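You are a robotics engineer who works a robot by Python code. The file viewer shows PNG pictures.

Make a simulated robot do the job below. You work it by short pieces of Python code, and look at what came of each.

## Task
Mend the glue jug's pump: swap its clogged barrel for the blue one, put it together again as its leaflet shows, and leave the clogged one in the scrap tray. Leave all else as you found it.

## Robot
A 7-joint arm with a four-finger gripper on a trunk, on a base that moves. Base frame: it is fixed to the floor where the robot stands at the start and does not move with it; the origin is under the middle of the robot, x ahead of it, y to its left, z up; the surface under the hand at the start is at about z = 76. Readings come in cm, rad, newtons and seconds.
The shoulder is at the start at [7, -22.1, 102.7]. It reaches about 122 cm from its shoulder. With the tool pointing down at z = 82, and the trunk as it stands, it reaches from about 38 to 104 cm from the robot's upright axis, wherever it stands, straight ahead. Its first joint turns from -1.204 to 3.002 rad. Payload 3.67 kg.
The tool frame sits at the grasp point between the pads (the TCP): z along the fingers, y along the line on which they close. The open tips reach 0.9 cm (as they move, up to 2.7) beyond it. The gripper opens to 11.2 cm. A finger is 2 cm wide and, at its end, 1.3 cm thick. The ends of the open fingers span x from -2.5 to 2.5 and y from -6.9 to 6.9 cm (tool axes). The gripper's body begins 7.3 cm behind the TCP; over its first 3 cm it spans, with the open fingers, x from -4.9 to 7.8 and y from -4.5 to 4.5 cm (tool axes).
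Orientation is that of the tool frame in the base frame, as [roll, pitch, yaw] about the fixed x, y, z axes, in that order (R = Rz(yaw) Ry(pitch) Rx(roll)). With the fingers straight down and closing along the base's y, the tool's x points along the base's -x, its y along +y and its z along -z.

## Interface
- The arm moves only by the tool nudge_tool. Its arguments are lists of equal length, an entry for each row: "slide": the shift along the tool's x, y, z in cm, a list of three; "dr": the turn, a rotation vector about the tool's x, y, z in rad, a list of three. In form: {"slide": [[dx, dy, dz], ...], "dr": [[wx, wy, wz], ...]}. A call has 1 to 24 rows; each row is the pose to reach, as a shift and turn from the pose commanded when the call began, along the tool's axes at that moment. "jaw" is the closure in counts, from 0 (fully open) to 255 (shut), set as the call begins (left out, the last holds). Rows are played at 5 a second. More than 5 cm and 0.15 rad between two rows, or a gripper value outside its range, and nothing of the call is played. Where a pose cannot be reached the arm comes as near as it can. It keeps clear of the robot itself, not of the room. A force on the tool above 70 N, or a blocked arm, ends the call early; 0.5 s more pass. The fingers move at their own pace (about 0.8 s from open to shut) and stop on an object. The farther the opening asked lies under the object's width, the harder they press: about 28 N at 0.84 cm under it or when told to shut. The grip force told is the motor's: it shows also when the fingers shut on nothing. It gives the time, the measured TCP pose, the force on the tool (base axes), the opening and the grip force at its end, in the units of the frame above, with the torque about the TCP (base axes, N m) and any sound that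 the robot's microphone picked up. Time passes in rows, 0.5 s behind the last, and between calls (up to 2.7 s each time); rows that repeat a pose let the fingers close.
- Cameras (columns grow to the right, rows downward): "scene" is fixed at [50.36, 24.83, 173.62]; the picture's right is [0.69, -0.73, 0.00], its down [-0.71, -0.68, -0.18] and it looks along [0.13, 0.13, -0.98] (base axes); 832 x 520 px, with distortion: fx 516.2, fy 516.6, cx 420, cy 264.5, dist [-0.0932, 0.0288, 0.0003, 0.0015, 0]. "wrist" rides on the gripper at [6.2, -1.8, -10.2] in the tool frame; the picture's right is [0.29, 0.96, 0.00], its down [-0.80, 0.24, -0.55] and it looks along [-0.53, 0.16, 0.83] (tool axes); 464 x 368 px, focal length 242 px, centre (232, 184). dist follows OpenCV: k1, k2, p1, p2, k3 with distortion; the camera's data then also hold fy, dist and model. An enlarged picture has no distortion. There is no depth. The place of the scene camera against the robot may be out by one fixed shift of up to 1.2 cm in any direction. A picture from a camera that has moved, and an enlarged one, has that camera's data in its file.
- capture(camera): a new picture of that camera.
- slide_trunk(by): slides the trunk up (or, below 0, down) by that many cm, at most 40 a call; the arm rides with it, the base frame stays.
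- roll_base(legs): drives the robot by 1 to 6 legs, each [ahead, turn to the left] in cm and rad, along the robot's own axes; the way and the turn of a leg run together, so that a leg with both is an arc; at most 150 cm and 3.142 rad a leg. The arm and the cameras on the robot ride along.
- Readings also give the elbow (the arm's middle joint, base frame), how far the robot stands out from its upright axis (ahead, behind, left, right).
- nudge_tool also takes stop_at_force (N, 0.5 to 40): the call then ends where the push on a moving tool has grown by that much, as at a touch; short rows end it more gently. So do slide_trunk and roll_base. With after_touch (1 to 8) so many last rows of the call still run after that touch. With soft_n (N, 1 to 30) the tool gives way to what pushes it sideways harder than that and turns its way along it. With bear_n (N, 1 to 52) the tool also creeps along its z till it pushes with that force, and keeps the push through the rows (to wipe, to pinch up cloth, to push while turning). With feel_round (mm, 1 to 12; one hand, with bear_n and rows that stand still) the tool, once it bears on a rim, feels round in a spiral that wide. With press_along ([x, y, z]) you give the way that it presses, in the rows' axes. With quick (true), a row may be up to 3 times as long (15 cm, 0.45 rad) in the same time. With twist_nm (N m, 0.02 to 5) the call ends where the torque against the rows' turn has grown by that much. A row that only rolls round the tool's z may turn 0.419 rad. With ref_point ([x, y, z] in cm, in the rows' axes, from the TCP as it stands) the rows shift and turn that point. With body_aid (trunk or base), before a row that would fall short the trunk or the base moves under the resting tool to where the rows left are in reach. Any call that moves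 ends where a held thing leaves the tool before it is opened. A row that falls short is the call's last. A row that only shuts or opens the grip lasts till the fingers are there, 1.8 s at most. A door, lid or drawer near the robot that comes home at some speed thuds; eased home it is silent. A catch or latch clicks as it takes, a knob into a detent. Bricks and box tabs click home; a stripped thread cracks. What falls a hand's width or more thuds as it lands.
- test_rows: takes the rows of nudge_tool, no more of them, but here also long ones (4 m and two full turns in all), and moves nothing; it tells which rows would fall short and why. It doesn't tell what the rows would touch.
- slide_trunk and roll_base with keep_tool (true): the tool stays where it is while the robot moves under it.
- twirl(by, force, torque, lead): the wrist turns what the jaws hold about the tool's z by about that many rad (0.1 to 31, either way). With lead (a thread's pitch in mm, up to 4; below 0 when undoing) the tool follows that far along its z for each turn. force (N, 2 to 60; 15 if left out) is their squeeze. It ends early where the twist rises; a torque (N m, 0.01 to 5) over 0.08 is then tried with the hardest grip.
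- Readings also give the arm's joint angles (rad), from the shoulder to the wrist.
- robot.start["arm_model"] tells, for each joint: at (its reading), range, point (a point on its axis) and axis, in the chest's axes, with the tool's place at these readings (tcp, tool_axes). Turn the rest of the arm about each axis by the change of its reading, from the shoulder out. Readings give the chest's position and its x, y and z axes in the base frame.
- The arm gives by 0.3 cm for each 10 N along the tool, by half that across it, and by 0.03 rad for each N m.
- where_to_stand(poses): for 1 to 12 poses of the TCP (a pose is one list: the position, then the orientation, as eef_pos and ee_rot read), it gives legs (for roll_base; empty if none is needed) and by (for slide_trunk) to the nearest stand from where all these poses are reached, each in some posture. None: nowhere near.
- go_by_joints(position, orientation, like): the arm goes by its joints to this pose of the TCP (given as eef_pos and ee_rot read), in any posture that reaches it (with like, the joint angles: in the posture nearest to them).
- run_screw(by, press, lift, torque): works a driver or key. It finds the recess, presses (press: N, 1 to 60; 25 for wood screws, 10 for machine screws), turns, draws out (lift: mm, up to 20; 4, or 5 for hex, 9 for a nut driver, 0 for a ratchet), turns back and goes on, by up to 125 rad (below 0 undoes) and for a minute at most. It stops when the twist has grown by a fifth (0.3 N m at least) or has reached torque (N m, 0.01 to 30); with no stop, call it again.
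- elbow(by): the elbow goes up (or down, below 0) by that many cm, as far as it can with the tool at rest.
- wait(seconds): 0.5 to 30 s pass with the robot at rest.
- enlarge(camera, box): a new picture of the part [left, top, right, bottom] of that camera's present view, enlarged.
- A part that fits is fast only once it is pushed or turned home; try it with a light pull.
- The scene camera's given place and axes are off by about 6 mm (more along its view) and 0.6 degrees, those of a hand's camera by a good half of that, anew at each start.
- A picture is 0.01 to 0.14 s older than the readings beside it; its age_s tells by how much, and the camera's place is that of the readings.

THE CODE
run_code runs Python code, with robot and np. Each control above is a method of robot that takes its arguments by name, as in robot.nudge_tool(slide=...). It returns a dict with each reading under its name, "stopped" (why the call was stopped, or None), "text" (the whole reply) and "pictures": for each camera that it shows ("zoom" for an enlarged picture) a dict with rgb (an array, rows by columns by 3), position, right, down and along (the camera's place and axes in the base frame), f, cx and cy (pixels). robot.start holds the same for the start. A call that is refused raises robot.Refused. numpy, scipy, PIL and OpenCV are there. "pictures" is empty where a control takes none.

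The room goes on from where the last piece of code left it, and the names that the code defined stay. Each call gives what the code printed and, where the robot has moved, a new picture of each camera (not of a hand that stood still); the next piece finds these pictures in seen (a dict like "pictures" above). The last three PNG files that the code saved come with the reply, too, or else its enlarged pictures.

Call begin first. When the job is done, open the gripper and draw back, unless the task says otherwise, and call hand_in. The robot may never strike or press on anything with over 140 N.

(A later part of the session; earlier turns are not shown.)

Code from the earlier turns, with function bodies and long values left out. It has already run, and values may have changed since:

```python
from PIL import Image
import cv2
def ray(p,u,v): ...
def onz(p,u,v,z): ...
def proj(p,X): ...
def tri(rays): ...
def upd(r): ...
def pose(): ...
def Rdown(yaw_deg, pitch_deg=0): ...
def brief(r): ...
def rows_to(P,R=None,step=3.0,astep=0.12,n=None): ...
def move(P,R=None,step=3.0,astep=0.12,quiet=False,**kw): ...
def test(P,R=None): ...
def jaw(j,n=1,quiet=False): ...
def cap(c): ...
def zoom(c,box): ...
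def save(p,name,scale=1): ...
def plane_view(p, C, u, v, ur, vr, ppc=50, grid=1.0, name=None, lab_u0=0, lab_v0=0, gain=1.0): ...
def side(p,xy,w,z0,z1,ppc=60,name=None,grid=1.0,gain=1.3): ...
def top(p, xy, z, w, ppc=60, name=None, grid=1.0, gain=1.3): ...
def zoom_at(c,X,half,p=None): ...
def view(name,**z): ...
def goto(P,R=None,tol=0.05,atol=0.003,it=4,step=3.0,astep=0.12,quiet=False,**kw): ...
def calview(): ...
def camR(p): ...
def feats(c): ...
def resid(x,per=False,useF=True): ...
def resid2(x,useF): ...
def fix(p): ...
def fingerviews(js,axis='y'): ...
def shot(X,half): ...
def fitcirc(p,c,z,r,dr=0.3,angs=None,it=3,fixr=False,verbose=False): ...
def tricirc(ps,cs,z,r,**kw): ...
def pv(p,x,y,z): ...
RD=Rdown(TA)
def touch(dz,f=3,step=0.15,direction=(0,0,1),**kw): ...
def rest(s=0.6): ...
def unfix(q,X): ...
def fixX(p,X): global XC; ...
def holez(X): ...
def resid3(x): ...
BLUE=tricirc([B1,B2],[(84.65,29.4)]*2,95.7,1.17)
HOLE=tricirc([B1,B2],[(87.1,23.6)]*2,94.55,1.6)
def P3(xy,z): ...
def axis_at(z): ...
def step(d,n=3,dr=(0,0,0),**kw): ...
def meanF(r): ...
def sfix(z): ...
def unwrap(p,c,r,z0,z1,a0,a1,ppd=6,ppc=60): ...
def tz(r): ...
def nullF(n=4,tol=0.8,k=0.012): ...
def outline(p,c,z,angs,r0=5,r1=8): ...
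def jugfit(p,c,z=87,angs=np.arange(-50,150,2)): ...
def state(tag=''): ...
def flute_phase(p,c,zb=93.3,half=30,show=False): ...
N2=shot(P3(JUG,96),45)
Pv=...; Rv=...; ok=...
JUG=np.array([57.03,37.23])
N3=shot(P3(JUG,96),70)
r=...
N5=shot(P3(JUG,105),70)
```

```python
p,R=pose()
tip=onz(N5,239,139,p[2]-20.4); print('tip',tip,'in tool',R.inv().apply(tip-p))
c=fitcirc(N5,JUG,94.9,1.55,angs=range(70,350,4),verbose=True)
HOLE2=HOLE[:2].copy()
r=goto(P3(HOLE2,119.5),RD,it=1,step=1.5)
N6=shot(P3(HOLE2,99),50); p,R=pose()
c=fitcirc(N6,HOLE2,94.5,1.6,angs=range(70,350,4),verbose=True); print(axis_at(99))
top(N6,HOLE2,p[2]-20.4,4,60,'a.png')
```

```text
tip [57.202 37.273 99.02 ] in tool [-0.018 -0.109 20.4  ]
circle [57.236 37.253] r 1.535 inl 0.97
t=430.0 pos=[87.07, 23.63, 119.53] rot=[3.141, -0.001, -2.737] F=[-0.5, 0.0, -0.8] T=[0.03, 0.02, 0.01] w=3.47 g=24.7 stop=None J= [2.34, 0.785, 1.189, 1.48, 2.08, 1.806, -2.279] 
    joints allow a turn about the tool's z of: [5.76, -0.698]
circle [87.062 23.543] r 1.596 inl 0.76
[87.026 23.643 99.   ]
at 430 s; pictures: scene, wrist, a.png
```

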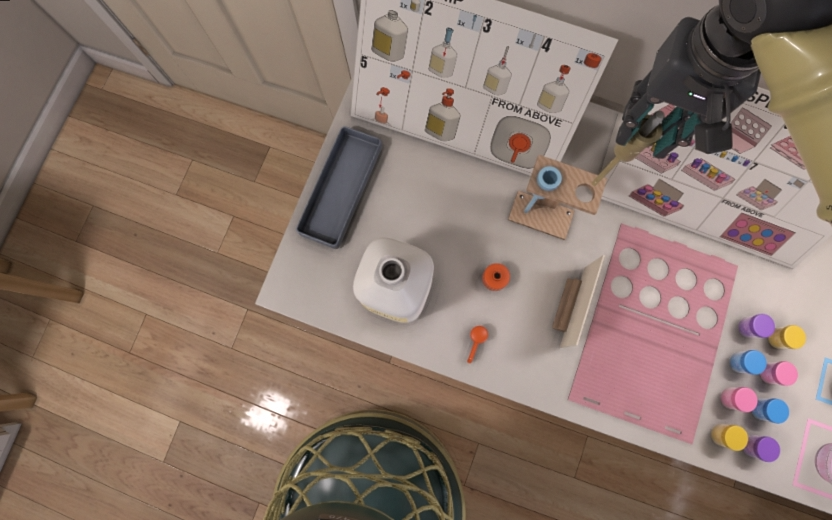

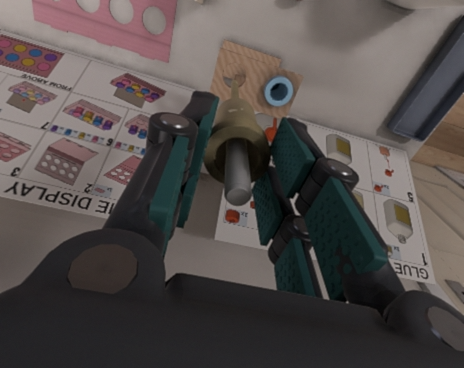

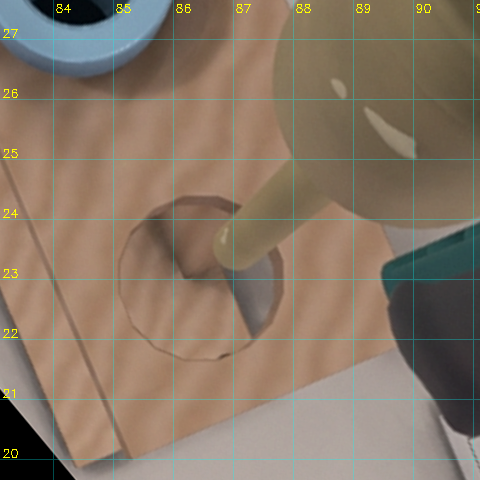

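```python
HOLE2=np.array([87.1,23.6])
r=goto(P3(HOLE2,105),RD,it=1,step=0.8,stop_at_force=3)
if not r['stopped']:
    r=move(P3(HOLE2,101),RD,step=0.2,stop_at_force=3)
    r=rest()
N7=shot(P3(HOLE2,97),70)
```

```text
t=437.4 pos=[86.88, 23.61, 105.22] rot=[3.138, 0.003, -2.729] F=[-0.3, -0.6, 0.0] T=[-0.02, -0.02, -0.01] w=3.47 g=25.3 stop=None J= [2.236, 0.874, 1.127, 1.674, 1.986, 1.616, -2.22] 
    joints allow a turn about the tool's z of: [5.76, -0.698]
t=442.2 pos=[87.09, 23.67, 100.93] rot=[-3.138, -0.002, -2.73] F=[-0.7, 0.2, -0.6] T=[-0.01, 0.01, -0.02] w=3.47 g=24.9 stop=None J= [2.201, 0.885, 1.105, 1.703, 1.955, 1.569, -2.21] 
    joints allow a turn about the tool's z of: [5.76, -0.698]
t=442.8 pos=[87.09, 23.65, 100.94] rot=[-3.138, -0.002, -2.73] F=[0.0, 0.3, -0.4] T=[0.0, 0.01, 0.01] w=3.47 g=24.8 stop=None J= [2.201, 0.885, 1.105, 1.703, 1.955, 1.569, -2.21] 
    mean force: [0.17, 0.59, -0.3]
at 443 s; pictures: scene, wrist, 555_zoom.png
```

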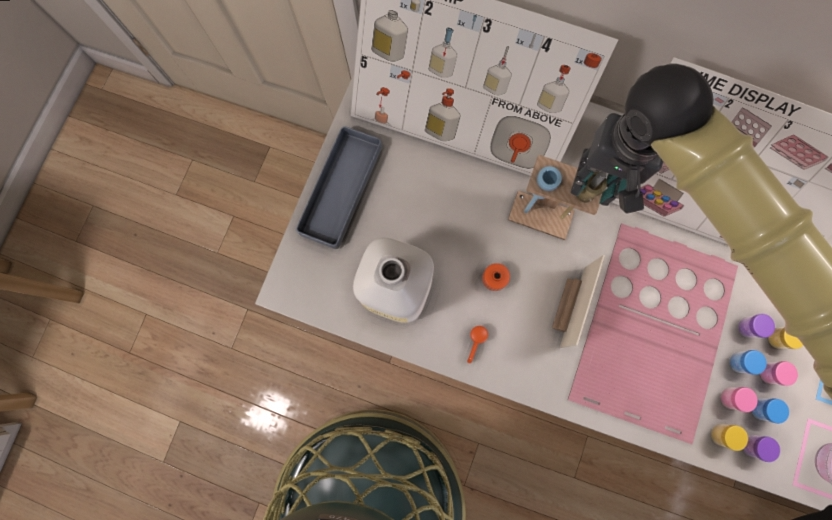

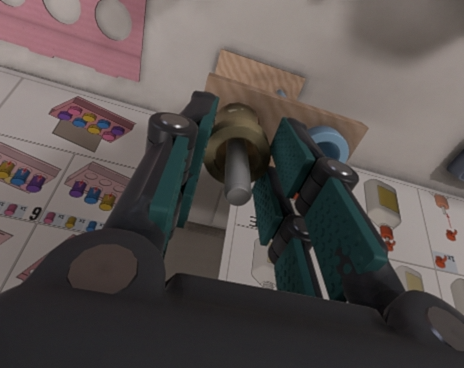

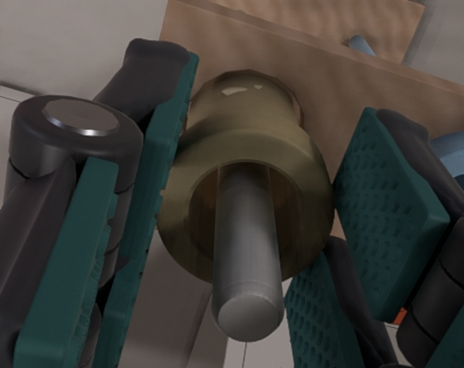

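```python
r=touch(2.6,3,0.26)
if not r['stopped']: r=touch(1.4,2.5,0.08)
r=rest()
OLD_DOWN=pose()
if r['eef_pos'][2]<97.9:
    r=jaw(180,2); r=jaw(168,2); r=jaw(152,2)
    N8=shot(P3(HOLE2,96),70)
    r=move(pose()[0]+[0,0,7.5],step=0.8)
    r=goto(P3(BLUE[:2],105),RD,it=1)
    B3=shot(P3(BLUE[:2],95.7),45)
    c=fitcirc(B3,BLUE[:2],95.7,1.17,verbose=True)
```

```text
t=445.8 pos=[86.91, 23.67, 98.31] rot=[-3.138, -0.002, -2.73] F=[0.2, -1.2, 0.2] T=[0.01, 0.0, 0.01] w=3.47 g=25.2 stop=None J= [2.176, 0.892, 1.091, 1.726, 1.932, 1.532, -2.201] 
    joints allow a turn about the tool's z of: [5.76, -0.698]
t=449.2 pos=[87.17, 23.55, 97.48] rot=[-3.136, 0.0, -2.729] F=[0.1, 0.7, 0.1] T=[-0.07, 0.0, -0.02] w=3.47 g=24.9 stop=stopped in row 14: the force on the tool changed by as much as was asked; the commanded pose now lies on the row's line, as far along as the tool got J= [2.169, 0.894, 1.086, 1.73, 1.927, 1.524, -2.199] 
    joints allow a turn about the tool's z of: [5.76, -0.698] stopped in row 14: the force on the tool changed by as much as was asked; the commanded pose now lies on the row's line, as far along as the tool got
t=449.8 pos=[87.22, 23.52, 97.44] rot=[-3.138, -0.003, -2.73] F=[0.5, -0.2, 0.1] T=[-0.02, -0.04, -0.02] w=3.47 g=24.9 stop=None J= [2.169, 0.895, 1.086, 1.73, 1.925, 1.522, -2.201] 
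    mean force: [0.18, -0.25, 0.33]
t=450.3 pos=[87.04, 23.52, 97.42] rot=[-3.14, -0.003, -2.73] F=[0.4, -0.6, 0.2] T=[-0.01, 0.0, 0.02] w=3.47 g=4.5 stop=None J= [2.169, 0.897, 1.086, 1.731, 1.927, 1.522, -2.199] 
    mean force: [0.36, -0.08, 0.44] joints allow a turn about the tool's z of: [5.76, -0.698]
t=451.0 pos=[87.07, 23.52, 97.42] rot=[-3.14, -0.003, -2.73] F=[-0.4, -0.2, 0.8] T=[0.02, 0.03, -0.04] w=3.77 g=0.0 stop=None J= [2.169, 0.897, 1.086, 1.731, 1.927, 1.522, -2.201] 
    mean force: [0.21, 0.12, 0.33] joints allow a turn about the tool's z of: [5.76, -0.698]
t=451.8 pos=[87.06, 23.56, 97.38] rot=[-3.14, -0.003, -2.73] F=[-0.5, 0.4, 0.4] T=[0.01, -0.02, 0.02] w=4.52 g=0.1 stop=None J= [2.169, 0.895, 1.086, 1.731, 1.927, 1.52, -2.201] 
    mean force: [-0.2, -0.11, -0.02] joints allow a turn about the tool's z of: [5.76, -0.698]
t=454.8 pos=[87.19, 23.6, 104.96] rot=[-3.14, -0.003, -2.73] F=[-0.2, 0.0, 0.2] T=[-0.01, -0.01, 0.0] w=4.52 g=0.1 stop=None J= [2.239, 0.869, 1.119, 1.669, 1.99, 1.616, -2.225] 
    joints allow a turn about the tool's z of: [5.76, -0.698]
t=457.3 pos=[84.73, 29.55, 104.8] rot=[-3.14, -0.003, -2.73] F=[-1.1, 0.1, -0.6] T=[0.0, -0.01, -0.02] w=4.52 g=0.0 stop=None J= [2.213, 0.77, 1.134, 1.642, 2.018, 1.581, -2.161] 
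    joints allow a turn about the tool's z of: [5.76, -0.873]
circle [84.784 29.376] r 1.15 inl 0.97
at 458 s; pictures: scene, wrist, 565_zoom.png, 571_zoom.png
```

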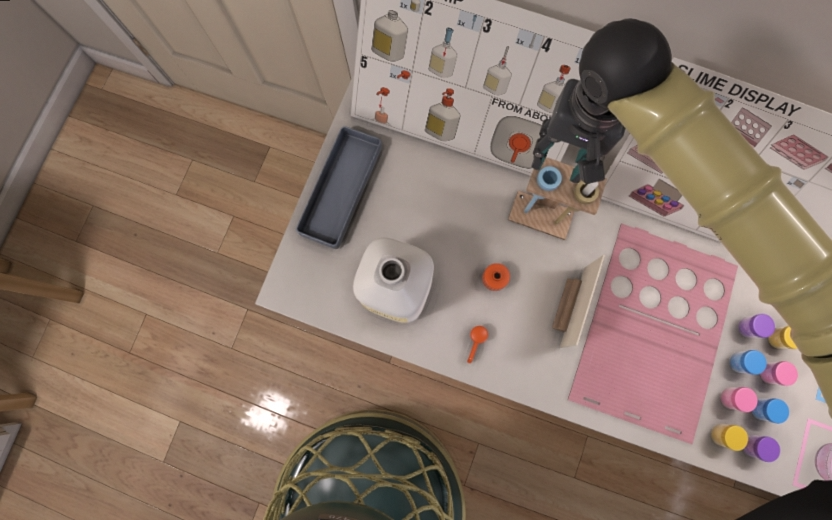

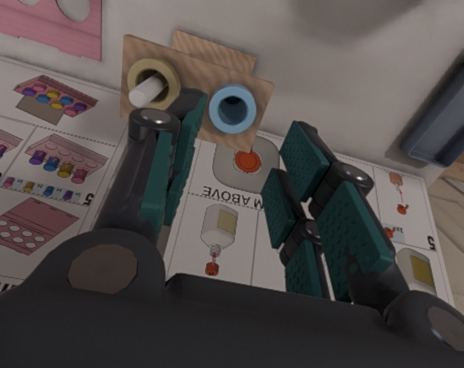

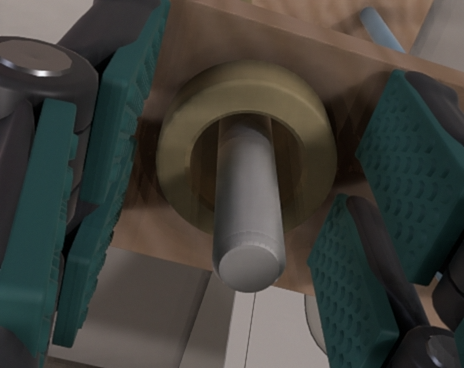

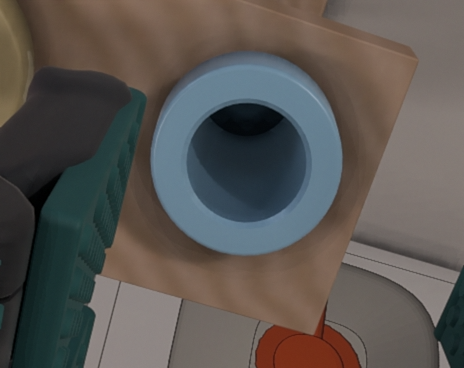

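```python
BL=np.array([84.73,29.37])
r=jaw(148,1)
r=goto(P3(BL,100.5),RD,it=1,step=0.8,stop_at_force=4)
r=goto(P3(BL,97.5),RD,it=2,step=0.4,stop_at_force=4)
B4=shot(P3(BL,95.7),60); c=fitcirc(B4,BL,95.7,1.16,verbose=True); print(axis_at(95.2))
r=jaw(166,2); r=jaw(178,3); r=jaw(200,3)
BLUE_UP=pose()
r=touch(1.5,6,0.15,direction=(0,0,-1)); r=rest()
B5=shot(P3(BL,97),70)
```

```text
t=458.9 pos=[84.73, 29.56, 104.8] rot=[3.141, 0.006, -2.73] F=[-0.5, 0.4, 0.1] T=[0.0, -0.03, -0.02] w=4.77 g=0.1 stop=None J= [2.213, 0.771, 1.134, 1.648, 2.012, 1.574, -2.159] 
    mean force: [-0.05, -0.06, -0.08] joints allow a turn about the tool's z of: [5.76, -0.873]
t=461.9 pos=[84.73, 29.32, 100.45] rot=[3.141, -0.003, -2.739] F=[-0.6, -0.1, -0.1] T=[0.03, -0.01, 0.03] w=4.77 g=0.1 stop=None J= [2.176, 0.787, 1.112, 1.682, 1.984, 1.525, -2.14] 
    joints allow a turn about the tool's z of: [5.76, -0.873]
t=465.3 pos=[84.65, 29.43, 97.66] rot=[3.138, -0.005, -2.729] F=[0.2, -0.2, 0.0] T=[0.02, 0.01, 0.02] w=4.77 g=0.0 stop=None J= [2.15, 0.794, 1.098, 1.705, 1.962, 1.487, -2.138] 
    joints allow a turn about the tool's z of: [5.76, -0.873]
circle [84.74  29.435] r 1.159 inl 0.82
[84.625 29.423 95.2  ]
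t=466.6 pos=[84.67, 29.36, 97.42] rot=[3.138, -0.005, -2.729] F=[0.4, 0.3, 0.1] T=[0.02, 0.01, -0.01] w=3.97 g=0.1 stop=None J= [2.149, 0.794, 1.098, 1.705, 1.962, 1.487, -2.138] 
    mean force: [0.14, -0.01, -0.2] joints allow a turn about the tool's z of: [5.76, -0.873]
t=467.6 pos=[84.62, 29.33, 97.49] rot=[3.138, -0.005, -2.729] F=[1.0, 0.2, 0.0] T=[-0.01, -0.01, 0.01] w=3.45 g=2.2 stop=None J= [2.15, 0.796, 1.098, 1.707, 1.962, 1.487, -2.136] 
    mean force: [0.18, -0.45, 0.48] joints allow a turn about the tool's z of: [5.76, -0.873]
t=468.6 pos=[84.61, 29.33, 97.5] rot=[3.138, -0.005, -2.729] F=[0.3, -1.8, 0.0] T=[-0.04, -0.04, 0.02] w=3.45 g=25.5 stop=None J= [2.15, 0.796, 1.098, 1.707, 1.962, 1.487, -2.136] 
    mean force: [0.55, -1.63, 0.72] joints allow a turn about the tool's z of: [5.76, -0.873]
t=471.1 pos=[84.58, 29.34, 98.79] rot=[-3.139, -0.003, -2.73] F=[1.3, -2.3, -1.3] T=[-0.14, -0.1, 0.03] w=3.45 g=25.0 stop=None J= [2.164, 0.791, 1.103, 1.698, 1.972, 1.506, -2.138] 
    joints allow a turn about the tool's z of: [5.76, -0.873]
t=471.8 pos=[84.59, 29.36, 98.8] rot=[-3.138, -0.005, -2.73] F=[0.9, -3.1, -1.1] T=[-0.18, -0.03, 0.01] w=3.45 g=25.1 stop=None J= [2.164, 0.789, 1.103, 1.696, 1.974, 1.508, -2.14] 
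    mean force: [1.51, -3.64, -1.07]
at 472 s; pictures: scene, wrist, 581_zoom.png, 589_zoom.png
```

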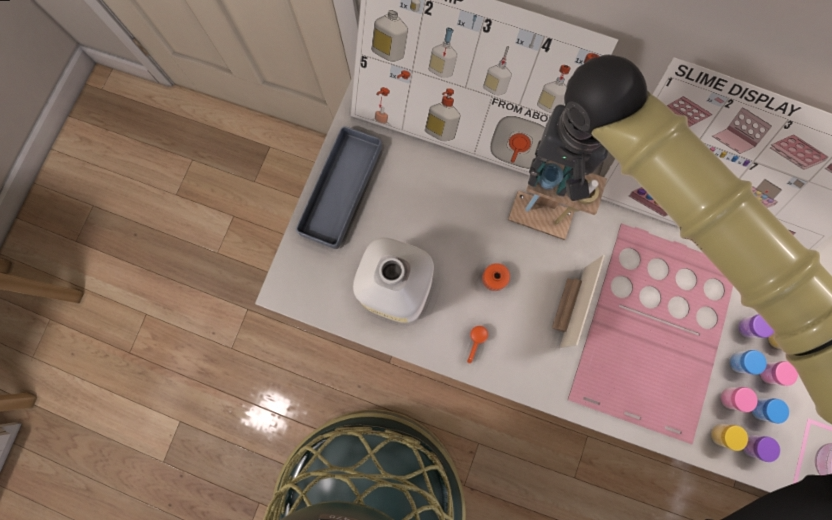

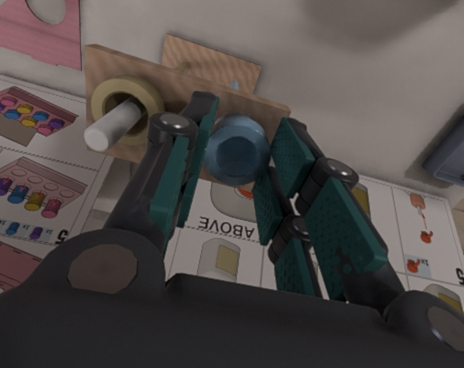

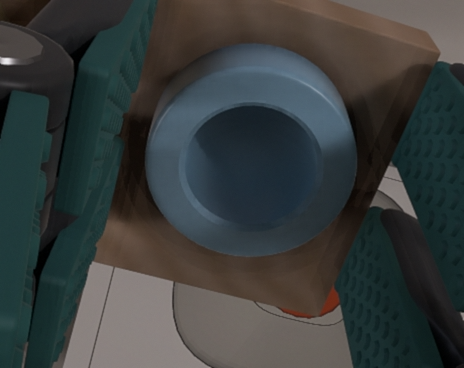

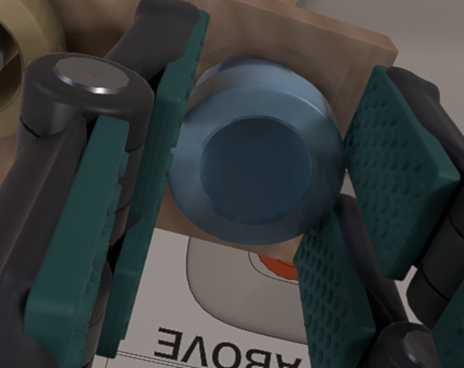

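```python
d=pose()[1].inv().apply([0.04,-0.1,0.3]); r=step(d,3); brief(r)
p=pose()[0]
r=touch(5.5,5,0.3,direction=(0,0,-1)); r=rest()
if not r['stopped']:
    r=move(P3(BL,119.5),RD,step=0.8,stop_at_force=4); r=rest()
B6=shot(P3(BL,103),60)
p,R=pose()
plane_view(B6,p+R.apply([0,0,20.4]),R.apply([0,1,0]),R.apply([1,0,0]),(-4,4),(-4,4),60,0.5,'a.png',gain=1.5)
Sn=sfix(zoom('scene',[510,100,630,220]))
```

```text
t=473.0 pos=[84.56, 29.37, 99.02] rot=[-3.14, -0.001, -2.731] F=[1.5, -1.0, 0.6] T=[-0.1, -0.08, 0.0] w=3.45 g=25.6 stop=None J= [2.168, 0.791, 1.105, 1.698, 1.972, 1.508, -2.14] 
    mean force: [1.37, -0.8, -0.05] joints allow a turn about the tool's z of: [5.76, -0.873]
t=477.1 pos=[84.58, 29.29, 104.64] rot=[3.139, -0.003, -2.733] F=[-0.2, 0.6, 0.4] T=[0.01, -0.03, -0.02] w=3.45 g=25.7 stop=None J= [2.215, 0.775, 1.129, 1.649, 2.019, 1.578, -2.162] 
    joints allow a turn about the tool's z of: [5.76, -0.873]
t=477.7 pos=[84.56, 29.33, 104.69] rot=[3.141, -0.003, -2.733] F=[0.1, 0.2, -0.8] T=[-0.01, 0.05, 0.0] w=3.45 g=24.7 stop=None J= [2.215, 0.775, 1.131, 1.649, 2.019, 1.578, -2.161] 
    mean force: [0.1, 0.2, -0.11]
t=484.1 pos=[84.83, 29.35, 119.73] rot=[3.141, -0.005, -2.73] F=[-0.3, 0.3, -0.7] T=[-0.01, 0.01, 0.01] w=3.45 g=25.4 stop=None J= [2.327, 0.696, 1.19, 1.454, 2.115, 1.772, -2.234] 
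    joints allow a turn about the tool's z of: [5.76, -0.873]
t=484.7 pos=[84.83, 29.34, 119.72] rot=[3.138, -0.003, -2.731] F=[-0.7, 0.1, -0.1] T=[-0.02, -0.01, -0.02] w=3.45 g=25.6 stop=None J= [2.327, 0.696, 1.19, 1.454, 2.115, 1.772, -2.234] 
    mean force: [-0.31, 0.34, -0.28]
at 485 s; pictures: scene, wrist, a.png
```

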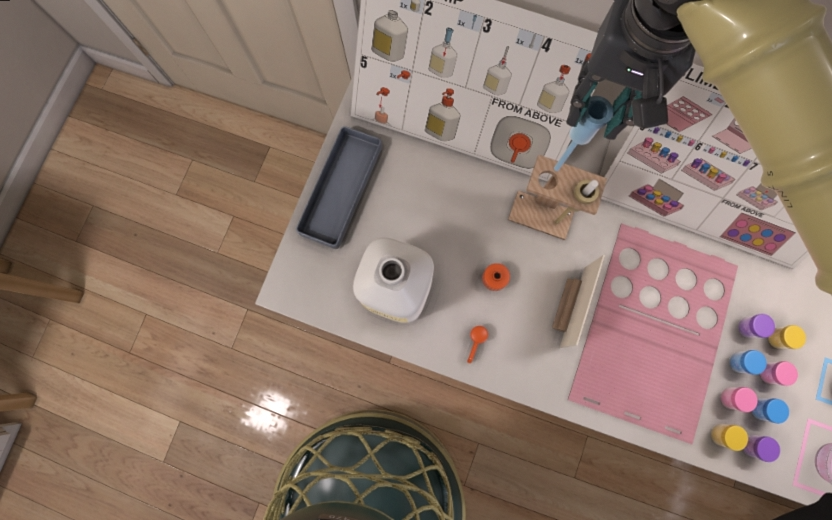

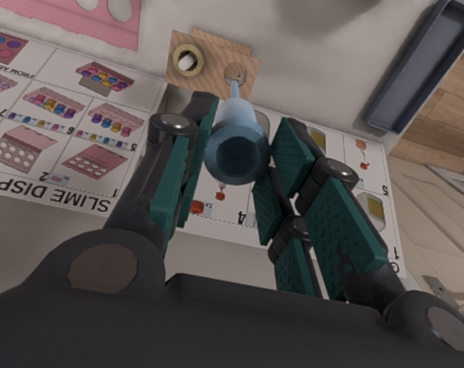

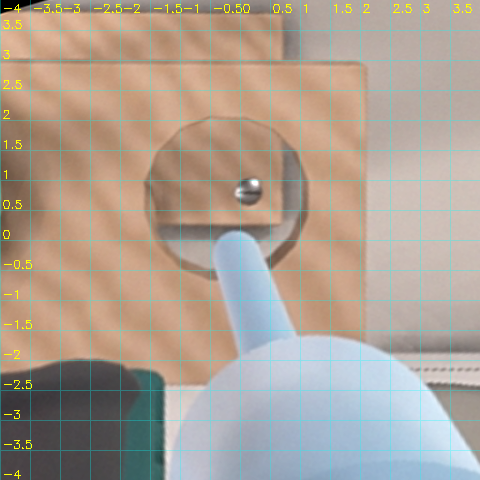

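```python
r=goto(P3(JUG,119.5),RD,it=1,step=1.5)
B7=shot(P3(JUG,97),45); c=fitcirc(B7,JUG,94.9,1.55,angs=range(70,350,4),verbose=True); print(axis_at(95))
r=goto(P3(JUG,106.3),RD,it=1,step=0.8,stop_at_force=3)
B8=shot(P3(JUG,96),50); c=fitcirc(B8,JUG,94.9,1.55,angs=range(150,290,3),verbose=True,fixr=True); print(axis_at(95))
```

```text
t=490.2 pos=[57.03, 37.26, 119.38] rot=[3.14, -0.001, -2.729] F=[0.0, 0.0, -0.5] T=[0.0, -0.03, -0.02] w=3.45 g=25.2 stop=None J= [2.433, 0.543, 1.304, 1.819, 2.321, 1.614, -1.747] 
    joints allow a turn about the tool's z of: [5.236, -1.396]
circle [57.033 37.177] r 1.547 inl 0.99
[56.982 37.306 95.   ]
t=497.1 pos=[57.04, 37.25, 106.34] rot=[3.137, -0.002, -2.737] F=[0.7, 0.5, -0.2] T=[0.02, -0.02, -0.02] w=3.45 g=25.8 stop=None J= [2.328, 0.572, 1.232, 1.993, 2.189, 1.429, -1.663] 
    joints allow a turn about the tool's z of: [5.236, -1.396]
circle [57.12  37.258] r 1.55 inl 0.96
[56.979 37.309 95.   ]
at 498 s; pictures: scene, wrist, 605_zoom.png, 610_zoom.png
```

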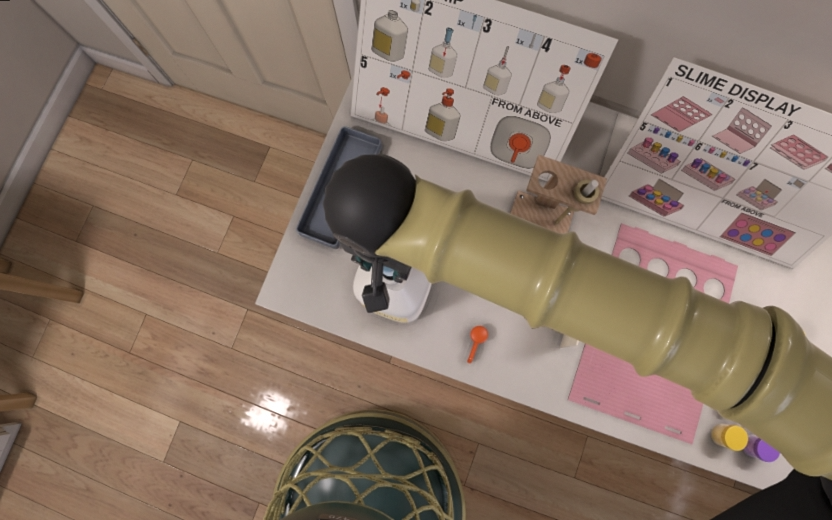

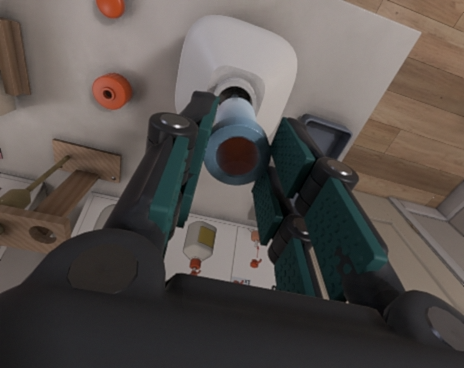

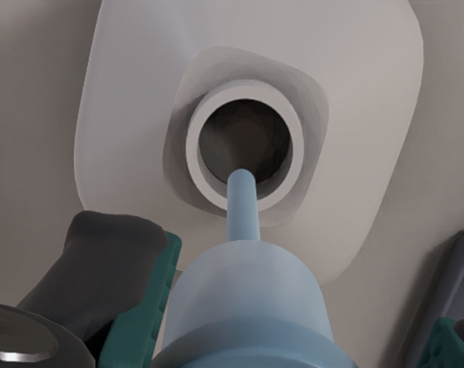

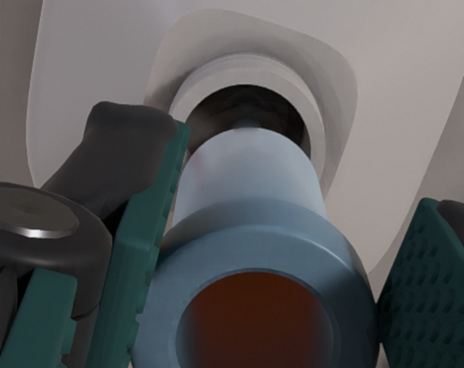

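```python
JUG=np.array([57.06,37.22])
r=move(P3(JUG,101.8),RD,step=0.2,stop_at_force=3); r=rest()
if r['eef_pos'][2]<102.2:
    r=touch(3.2,4,0.2); 
    if not r['stopped']: r=touch(1.4,3,0.08)
    r=rest()
B9=shot(P3(JUG,96),70)
```

```text
t=502.4 pos=[56.99, 37.31, 102.43] rot=[3.141, -0.001, -2.728] F=[-0.5, -3.3, 0.0] T=[-0.29, 0.05, 0.0] w=3.45 g=25.0 stop=stopped in row 21: the force on the tool changed by as much as was asked; the commanded pose now lies on the row's line, as far along as the tool got J= [2.292, 0.569, 1.204, 2.03, 2.138, 1.381, -1.646] 
    joints allow a turn about the tool's z of: [5.236, -1.396] stopped in row 21: the force on the tool changed by as much as was asked; the commanded pose now lies on the row's line, as far along as the tool got
t=503.0 pos=[56.94, 37.33, 102.39] rot=[3.141, -0.001, -2.728] F=[-1.9, -1.3, -0.3] T=[-0.13, 0.0, 0.03] w=3.45 g=25.6 stop=None J= [2.292, 0.569, 1.204, 2.03, 2.138, 1.381, -1.644] 
    mean force: [-0.35, -1.52, -0.05]
at 504 s; pictures: scene, wrist, 616_zoom.png
```

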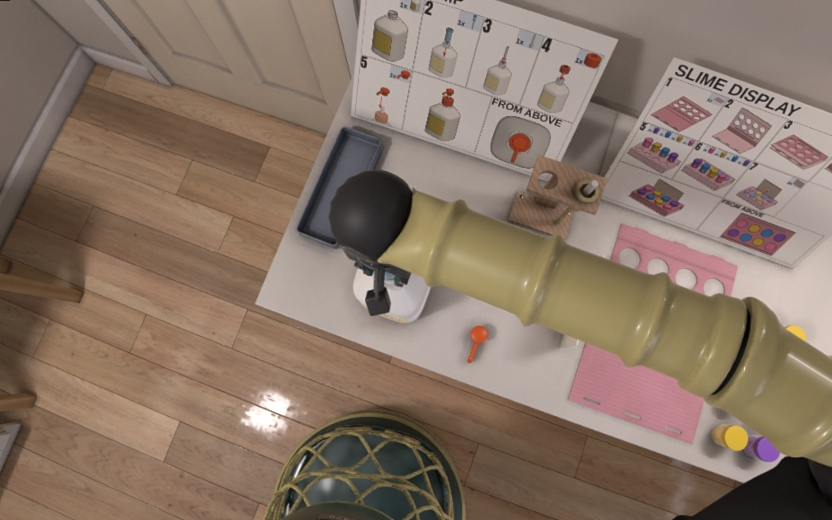

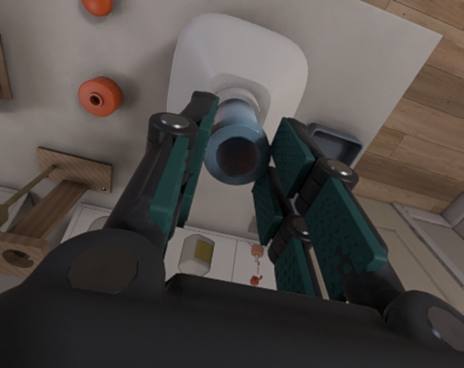

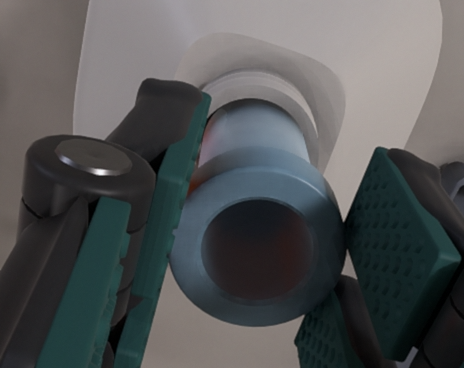

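```python
def descend(zmin,dz=0.5,fz=2.5,k=0.03,fstop=5,maxn=20,stp=0.17):
    for i in range(maxn):
        r=upd(robot.wait(seconds=0.5)); F=meanF(r); p,R=pose()
        print(p,F,r['wrist_torque'])
        if F[2]>fz or p[2]<=zmin+0.05: return r
        lat=F[:2]*k if np.hypot(*F[:2])>0.7 else np.zeros(2); lat=lat*min(1,0.12/(np.linalg.norm(lat)+1e-9))
        h=min(dz,p[2]-zmin); d=R.inv().apply(np.r_[lat,-h]); n=max(1,int(np.ceil(h/stp)))
        r=upd(robot.nudge_tool(slide=[list(d*(j+1)/n) for j in range(n)],dr=[[0,0,0]]*n,stop_at_force=fstop))
        if r['stopped'] or 'heard' in r['text']: print('   ',(r['stopped'] or '')[:20],r['contact_force'],[l for l in r['text'].split('\n') if 'heard' in l])
    return r
r=step(pose()[1].inv().apply([0.03,-0.1,0]),2)
r=descend(98.3,0.7)
r=touch(1.0,3,0.06); r=rest()
B9=shot(P3(JUG,96),70)
```

```text
[ 56.99  37.3  102.34] [-0.03 -0.68  0.46] [-0.08, 0.03, -0.02]
[ 57.12  37.21 101.77] [ 0.1   0.04 -0.25] [0.0, 0.04, 0.02]
[ 56.88  37.25 100.98] [-0.44 -0.57 -0.26] [-0.04, 0.04, 0.02]
[ 57.06  37.24 100.37] [-0.06 -1.04 -0.27] [-0.05, 0.01, 0.02]
[56.97 37.13 99.68] [-2.85  1.05 -0.3 ] [0.08, 0.17, 0.01]
[57.2  37.12 99.04] [-2.75 -0.14  0.27] [-0.01, 0.15, 0.02]
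[57.01 37.11 98.09] [ 0.04 -0.3  -0.45] [0.0, -0.01, 0.02]
t=518.4 pos=[56.92, 37.04, 97.98] rot=[3.138, 0.002, -2.727] F=[0.1, -0.2, 0.3] T=[0.0, 0.0, 0.02] w=3.45 g=25.8 stop=stopped in row 8: the force on the tool changed by as much as was asked; the commanded pose now lies on the row's line, as far along as the tool got J= [2.251, 0.569, 1.171, 2.072, 2.075, 1.319, -1.616] 
    joints allow a turn about the tool's z of: [5.236, -1.396] stopped in row 8: the force on the tool changed by as much as was asked; the commanded pose now lies on the row's line, as far along as the tool got
t=519.0 pos=[56.92, 37.04, 97.98] rot=[3.138, 0.002, -2.727] F=[0.2, 0.0, 0.9] T=[0.01, -0.02, 0.01] w=3.45 g=25.3 stop=None J= [2.251, 0.569, 1.171, 2.072, 2.075, 1.319, -1.616] 
    mean force: [-0.04, 0.07, 0.76]
at 520 s; pictures: scene, wrist, 636_zoom.png
```

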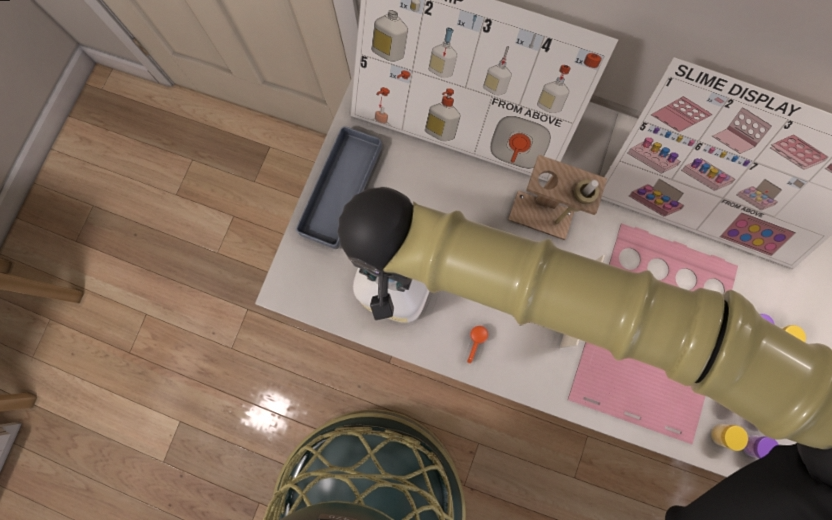

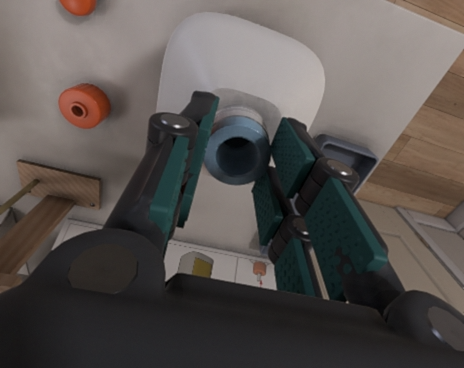

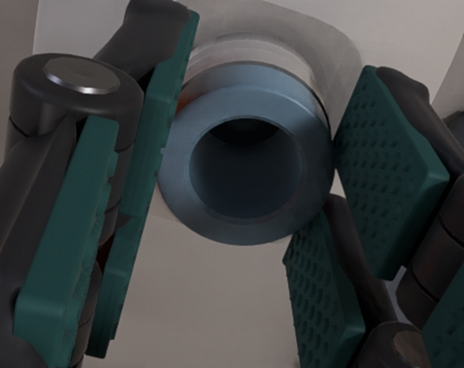

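```python
BLUE_ON=pose()
r=jaw(180,2); r=jaw(168,2); r=jaw(140,2)
B10=shot(P3(JUG,96),60); c=fitcirc(B10,JUG,96.1,1.16,verbose=True)
r=move(pose()[0]+[0,0,4],step=0.8)
B11=shot(P3(JUG,96),50); c=fitcirc(B11,JUG,96.1,1.16,verbose=True)
r=move(P3(JUG,108),RD)
r=goto(P3(HOLE2,106),RD,it=1)
P1=shot(P3(HOLE2,97),45); c=fitcirc(P1,HOLE2,95.7,1.16,angs=range(100,330,4),verbose=True)
ia=top(P1,HOLE2,99.1,2,110,grid=0.5); ib=side(P1,HOLE2,2,96,100,110,grid=0.5)
Image.fromarray(np.hstack([ia,ib])).save('a.png')
```

```text
t=520.2 pos=[56.91, 37.08, 97.98] rot=[3.138, 0.002, -2.727] F=[-0.3, 0.8, 1.0] T=[0.0, 0.03, -0.01] w=3.45 g=5.0 stop=None J= [2.251, 0.569, 1.171, 2.072, 2.075, 1.319, -1.616] 
    mean force: [0.11, 0.41, 0.92] joints allow a turn about the tool's z of: [5.236, -1.396]
t=521.0 pos=[56.95, 37.06, 97.96] rot=[3.138, 0.0, -2.727] F=[0.2, 0.0, 0.8] T=[0.0, 0.0, -0.01] w=3.79 g=0.0 stop=None J= [2.251, 0.569, 1.171, 2.072, 2.075, 1.319, -1.616] 
    mean force: [-0.32, -0.26, 0.11] joints allow a turn about the tool's z of: [5.236, -1.396]
t=521.8 pos=[56.95, 37.3, 97.88] rot=[3.138, 0.0, -2.727] F=[-1.1, 0.2, -0.9] T=[-0.03, 0.0, 0.0] w=5.01 g=0.1 stop=None J= [2.25, 0.569, 1.171, 2.07, 2.075, 1.318, -1.616] 
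    mean force: [0.33, -0.13, -0.06] joints allow a turn about the tool's z of: [5.236, -1.396]
circle [57.033 37.222] r 1.152 inl 0.88
t=523.7 pos=[57.02, 37.24, 102.15] rot=[3.138, 0.002, -2.727] F=[0.8, 0.4, -0.1] T=[0.01, 0.01, 0.01] w=5.01 g=0.0 stop=None J= [2.29, 0.574, 1.206, 2.037, 2.133, 1.377, -1.642] 
    joints allow a turn about the tool's z of: [5.236, -1.396]
circle [57.075 37.236] r 1.153 inl 0.87
t=525.2 pos=[56.79, 37.03, 108.19] rot=[-3.139, 0.002, -2.738] F=[0.2, -0.4, 0.3] T=[-0.03, 0.0, 0.01] w=5.01 g=0.1 stop=None J= [2.342, 0.572, 1.248, 1.979, 2.203, 1.461, -1.665] 
    joints allow a turn about the tool's z of: [5.236, -1.571]
t=528.6 pos=[87.06, 23.62, 106.04] rot=[3.141, -0.001, -2.731] F=[0.3, -0.2, 0.2] T=[0.03, -0.03, 0.03] w=5.01 g=0.0 stop=None J= [2.253, 0.862, 1.114, 1.658, 2.0, 1.621, -2.232] 
    joints allow a turn about the tool's z of: [5.76, -0.698]
circle [87.195 23.637] r 1.207 inl 0.62
side: dir [0.742 0.67  0.   ] right [ 0.67  -0.742  0.   ] cam [ 82.731  19.655 115.793]
at 529 s; pictures: scene, wrist, a.png
```

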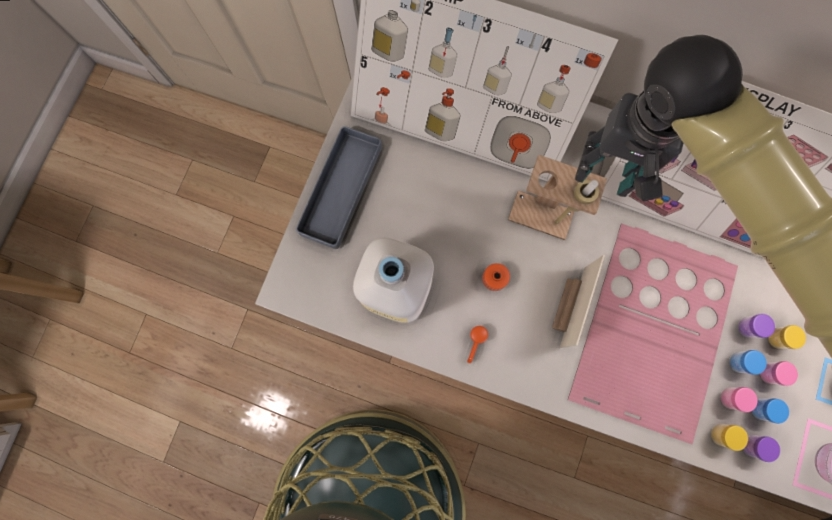

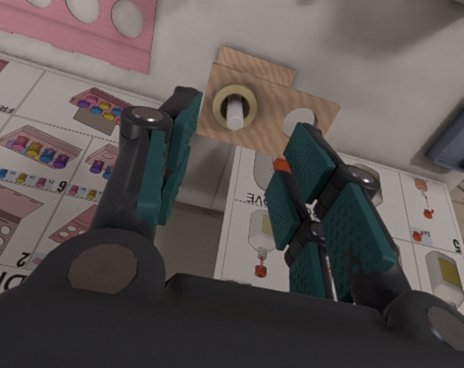

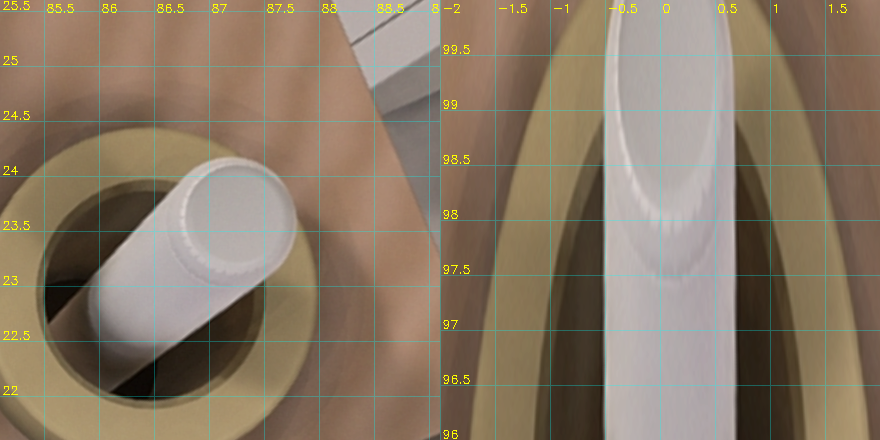

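```python
PL=np.array([87.17,23.6])
r=jaw(190,1)
r=goto(P3(PL,103),RD,it=1,step=0.8,stop_at_force=4)
r=goto(P3(PL,99.6),RD,it=2,step=0.5,stop_at_force=4)
P2=shot(P3(PL,98),50)
for j in (220,230,238,246):
    r=jaw(j,2)
    if r['grasp_force']>6: break
P3_=shot(P3(PL,98),50)
```

```text
t=529.7 pos=[87.1, 23.73, 105.82] rot=[3.141, -0.003, -2.729] F=[-0.6, 1.5, -0.6] T=[0.05, 0.02, -0.01] w=2.82 g=0.0 stop=None J= [2.253, 0.862, 1.114, 1.658, 2.0, 1.621, -2.232] 
    mean force: [0.13, 0.36, -0.24] joints allow a turn about the tool's z of: [5.76, -0.698]
t=532.3 pos=[87.25, 23.58, 102.96] rot=[3.138, -0.005, -2.735] F=[0.0, 0.2, 0.1] T=[-0.03, 0.0, 0.02] w=2.82 g=0.1 stop=None J= [2.227, 0.874, 1.098, 1.681, 1.983, 1.585, -2.222] 
    joints allow a turn about the tool's z of: [5.76, -0.698]
t=535.3 pos=[87.2, 23.5, 99.5] rot=[3.14, 0.003, -2.728] F=[0.2, -0.5, 0.0] T=[0.02, 0.01, 0.03] w=2.82 g=0.1 stop=None J= [2.199, 0.888, 1.08, 1.717, 1.95, 1.536, -2.211] 
    joints allow a turn about the tool's z of: [5.76, -0.698]
t=536.5 pos=[87.12, 23.62, 99.46] rot=[3.138, 0.001, -2.73] F=[-0.2, -0.6, -0.1] T=[-0.02, -0.03, 0.01] w=1.54 g=0.1 stop=None J= [2.199, 0.888, 1.08, 1.716, 1.95, 1.536, -2.213] 
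    mean force: [0.06, -0.05, 0.05] joints allow a turn about the tool's z of: [5.76, -0.698]
t=537.4 pos=[87.13, 23.59, 99.46] rot=[3.138, 0.001, -2.73] F=[0.4, -0.3, -0.6] T=[0.03, 0.01, 0.03] w=1.11 g=0.1 stop=None J= [2.199, 0.888, 1.08, 1.716, 1.951, 1.536, -2.213] 
    mean force: [0.3, 0.28, -0.37] joints allow a turn about the tool's z of: [5.76, -0.698]
t=538.0 pos=[87.3, 23.64, 99.46] rot=[3.138, 0.001, -2.728] F=[-0.2, -0.4, 0.2] T=[-0.02, 0.0, 0.03] w=0.72 g=0.0 stop=None J= [2.199, 0.888, 1.08, 1.716, 1.951, 1.536, -2.213] 
    mean force: [-0.2, 0.2, 0.01] joints allow a turn about the tool's z of: [5.76, -0.698]
t=539.0 pos=[87.33, 23.62, 99.5] rot=[3.137, -0.003, -2.73] F=[-0.6, 0.4, 0.8] T=[0.02, 0.02, -0.01] w=0.59 g=5.0 stop=None J= [2.197, 0.888, 1.08, 1.714, 1.953, 1.536, -2.215] 
    mean force: [0.12, -0.12, 0.36] joints allow a turn about the tool's z of: [5.76, -0.698]
at 539 s; pictures: scene, wrist, 663_zoom.png, 670_zoom.png
```

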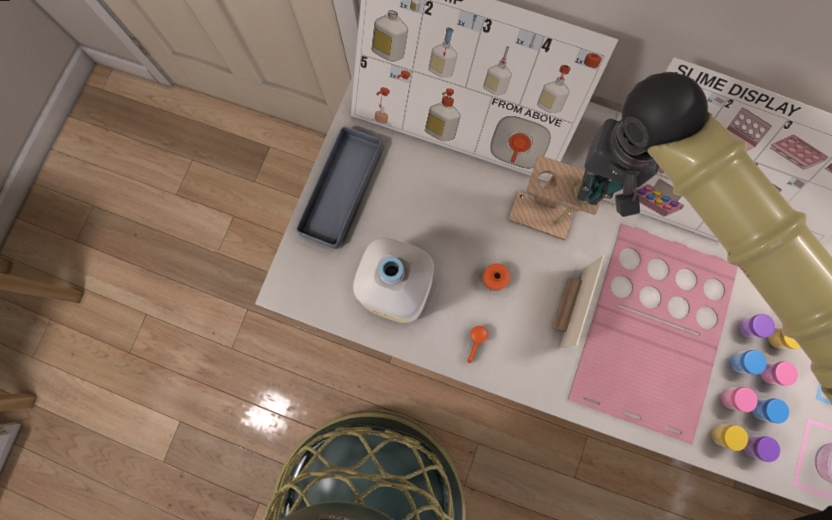

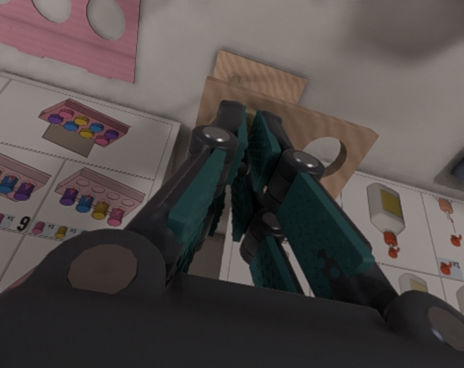

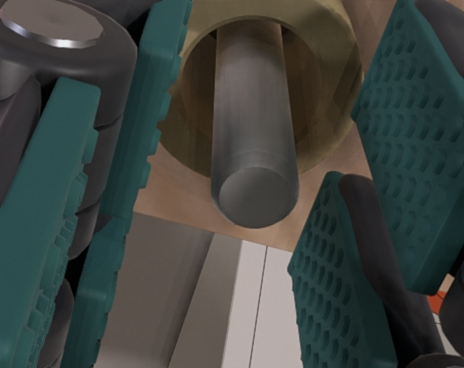

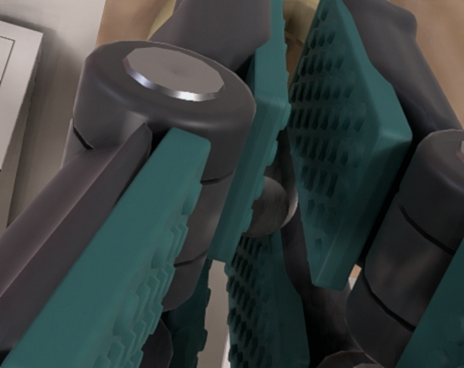

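```python
r=jaw(253,2)
PL_UP=pose()
r=touch(2,4,0.2,direction=(0,0,-1)); r=rest()
P4=shot(P3(PL,99),50)
if not r['stopped'] and r['width']>0.4:
    r=touch(7.5,4,0.35,direction=(0,0,-1)); r=rest()
P5=shot(P3(PL,103),50)
Sn=sfix(zoom('scene',[555,140,655,220]))
```

```text
t=544.8 pos=[87.34, 23.62, 99.5] rot=[3.137, -0.003, -2.73] F=[-0.6, -0.2, 0.8] T=[0.02, 0.0, -0.02] w=0.59 g=6.0 stop=None J= [2.197, 0.888, 1.08, 1.714, 1.953, 1.536, -2.215] 
    mean force: [0.08, 0.2, 0.88] joints allow a turn about the tool's z of: [5.76, -0.698]
t=547.3 pos=[87.16, 23.37, 101.54] rot=[3.137, -0.001, -2.73] F=[0.6, -0.1, -0.4] T=[0.01, 0.0, 0.01] w=0.59 g=5.6 stop=None J= [2.22, 0.885, 1.091, 1.702, 1.97, 1.564, -2.22] 
    joints allow a turn about the tool's z of: [5.76, -0.698]
t=547.9 pos=[87.15, 23.38, 101.52] rot=[3.137, -0.003, -2.73] F=[0.8, 0.2, -0.3] T=[0.0, 0.01, 0.02] w=0.59 g=5.4 stop=None J= [2.22, 0.883, 1.091, 1.702, 1.97, 1.564, -2.22] 
    mean force: [0.26, -0.04, -0.15]
t=553.9 pos=[87.16, 23.71, 109.04] rot=[3.137, -0.003, -2.73] F=[0.3, 0.5, 0.1] T=[0.01, 0.0, 0.01] w=0.59 g=5.3 stop=None J= [2.281, 0.848, 1.122, 1.625, 2.028, 1.656, -2.246] 
    joints allow a turn about the tool's z of: [5.76, -0.698]
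t=554.5 pos=[87.16, 23.7, 109.05] rot=[3.137, -0.003, -2.73] F=[0.6, -0.1, 0.0] T=[0.0, -0.02, -0.02] w=0.59 g=5.3 stop=None J= [2.281, 0.848, 1.122, 1.625, 2.028, 1.656, -2.246] 
    mean force: [0.03, 0.19, -0.07]
at 555 s; pictures: scene, wrist, 677_zoom.png, 682_zoom.png, 683_zoom.png
```

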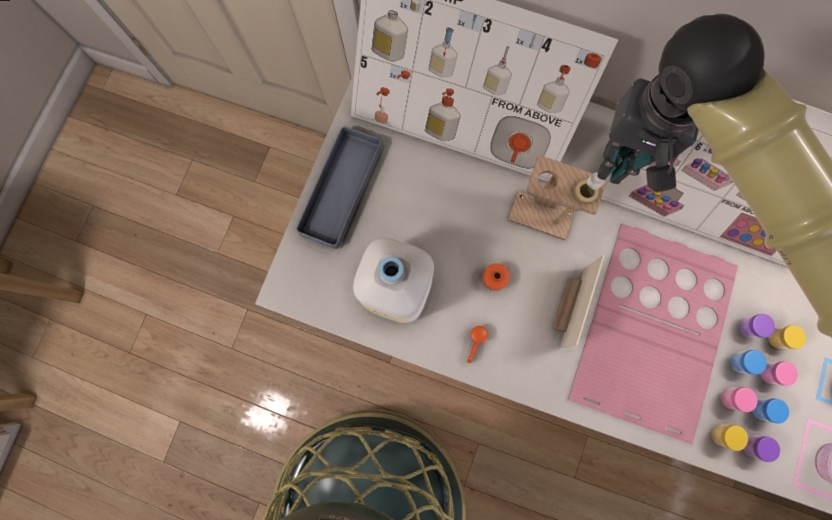

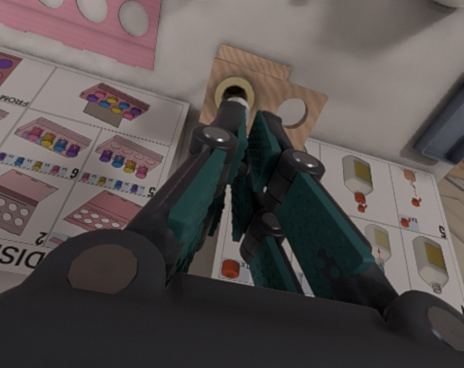

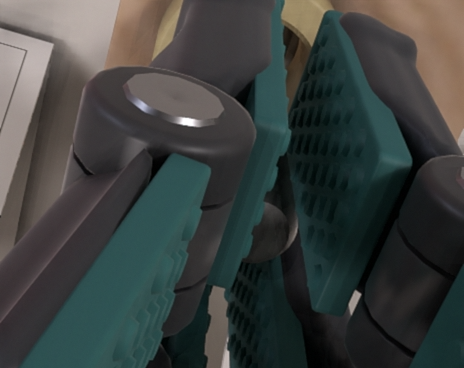

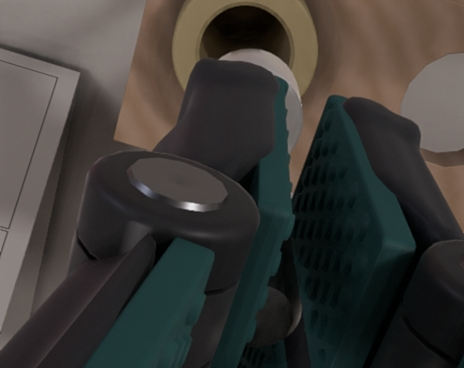

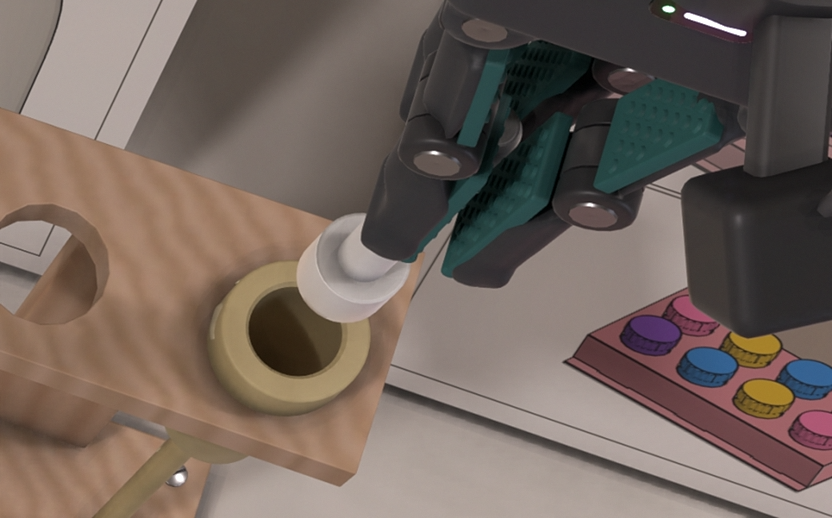

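```python
JUG=np.array([57.04,37.22])
r=goto(P3(JUG,109),RD,it=1,step=1.5)
r=goto(P3(JUG,107),RD,it=2,step=0.5,stop_at_force=3)
P6=shot(P3(JUG,96.8),31); p,R=pose()
c=fitcirc(P6,JUG,96.1,1.16,angs=range(170,270,3),verbose=True,fixr=True,dr=0.15)
print(axis_at(p[2]-9.7))
ia=top(P6,JUG,96.1,2.2,110,grid=0.5); ib=top(P6,JUG,p[2]-9.7,2.2,110,grid=0.5)
for im in (ia,ib): cv2.circle(im,(242,242),int(1.1*110),(0,255,0),1)
Image.fromarray(np.hstack([ia,ib])).save('a.png')
```

```text
t=560.5 pos=[57.05, 37.14, 108.99] rot=[3.138, 0.0, -2.737] F=[0.9, 0.0, -0.2] T=[0.01, -0.01, 0.04] w=0.59 g=5.3 stop=None J= [2.354, 0.569, 1.244, 1.965, 2.218, 1.463, -1.679] 
    joints allow a turn about the tool's z of: [5.236, -1.396]
t=563.3 pos=[57.02, 37.27, 106.85] rot=[3.138, -0.002, -2.73] F=[-0.7, -0.3, 0.9] T=[0.0, 0.0, 0.0] w=0.59 g=5.7 stop=None J= [2.335, 0.571, 1.234, 1.988, 2.196, 1.436, -1.676] 
    joints allow a turn about the tool's z of: [5.236, -1.396]
circle [56.875 37.447] r 1.16 inl 0.88
[56.958 37.314 97.15 ]
at 564 s; pictures: scene, wrist, a.png
```

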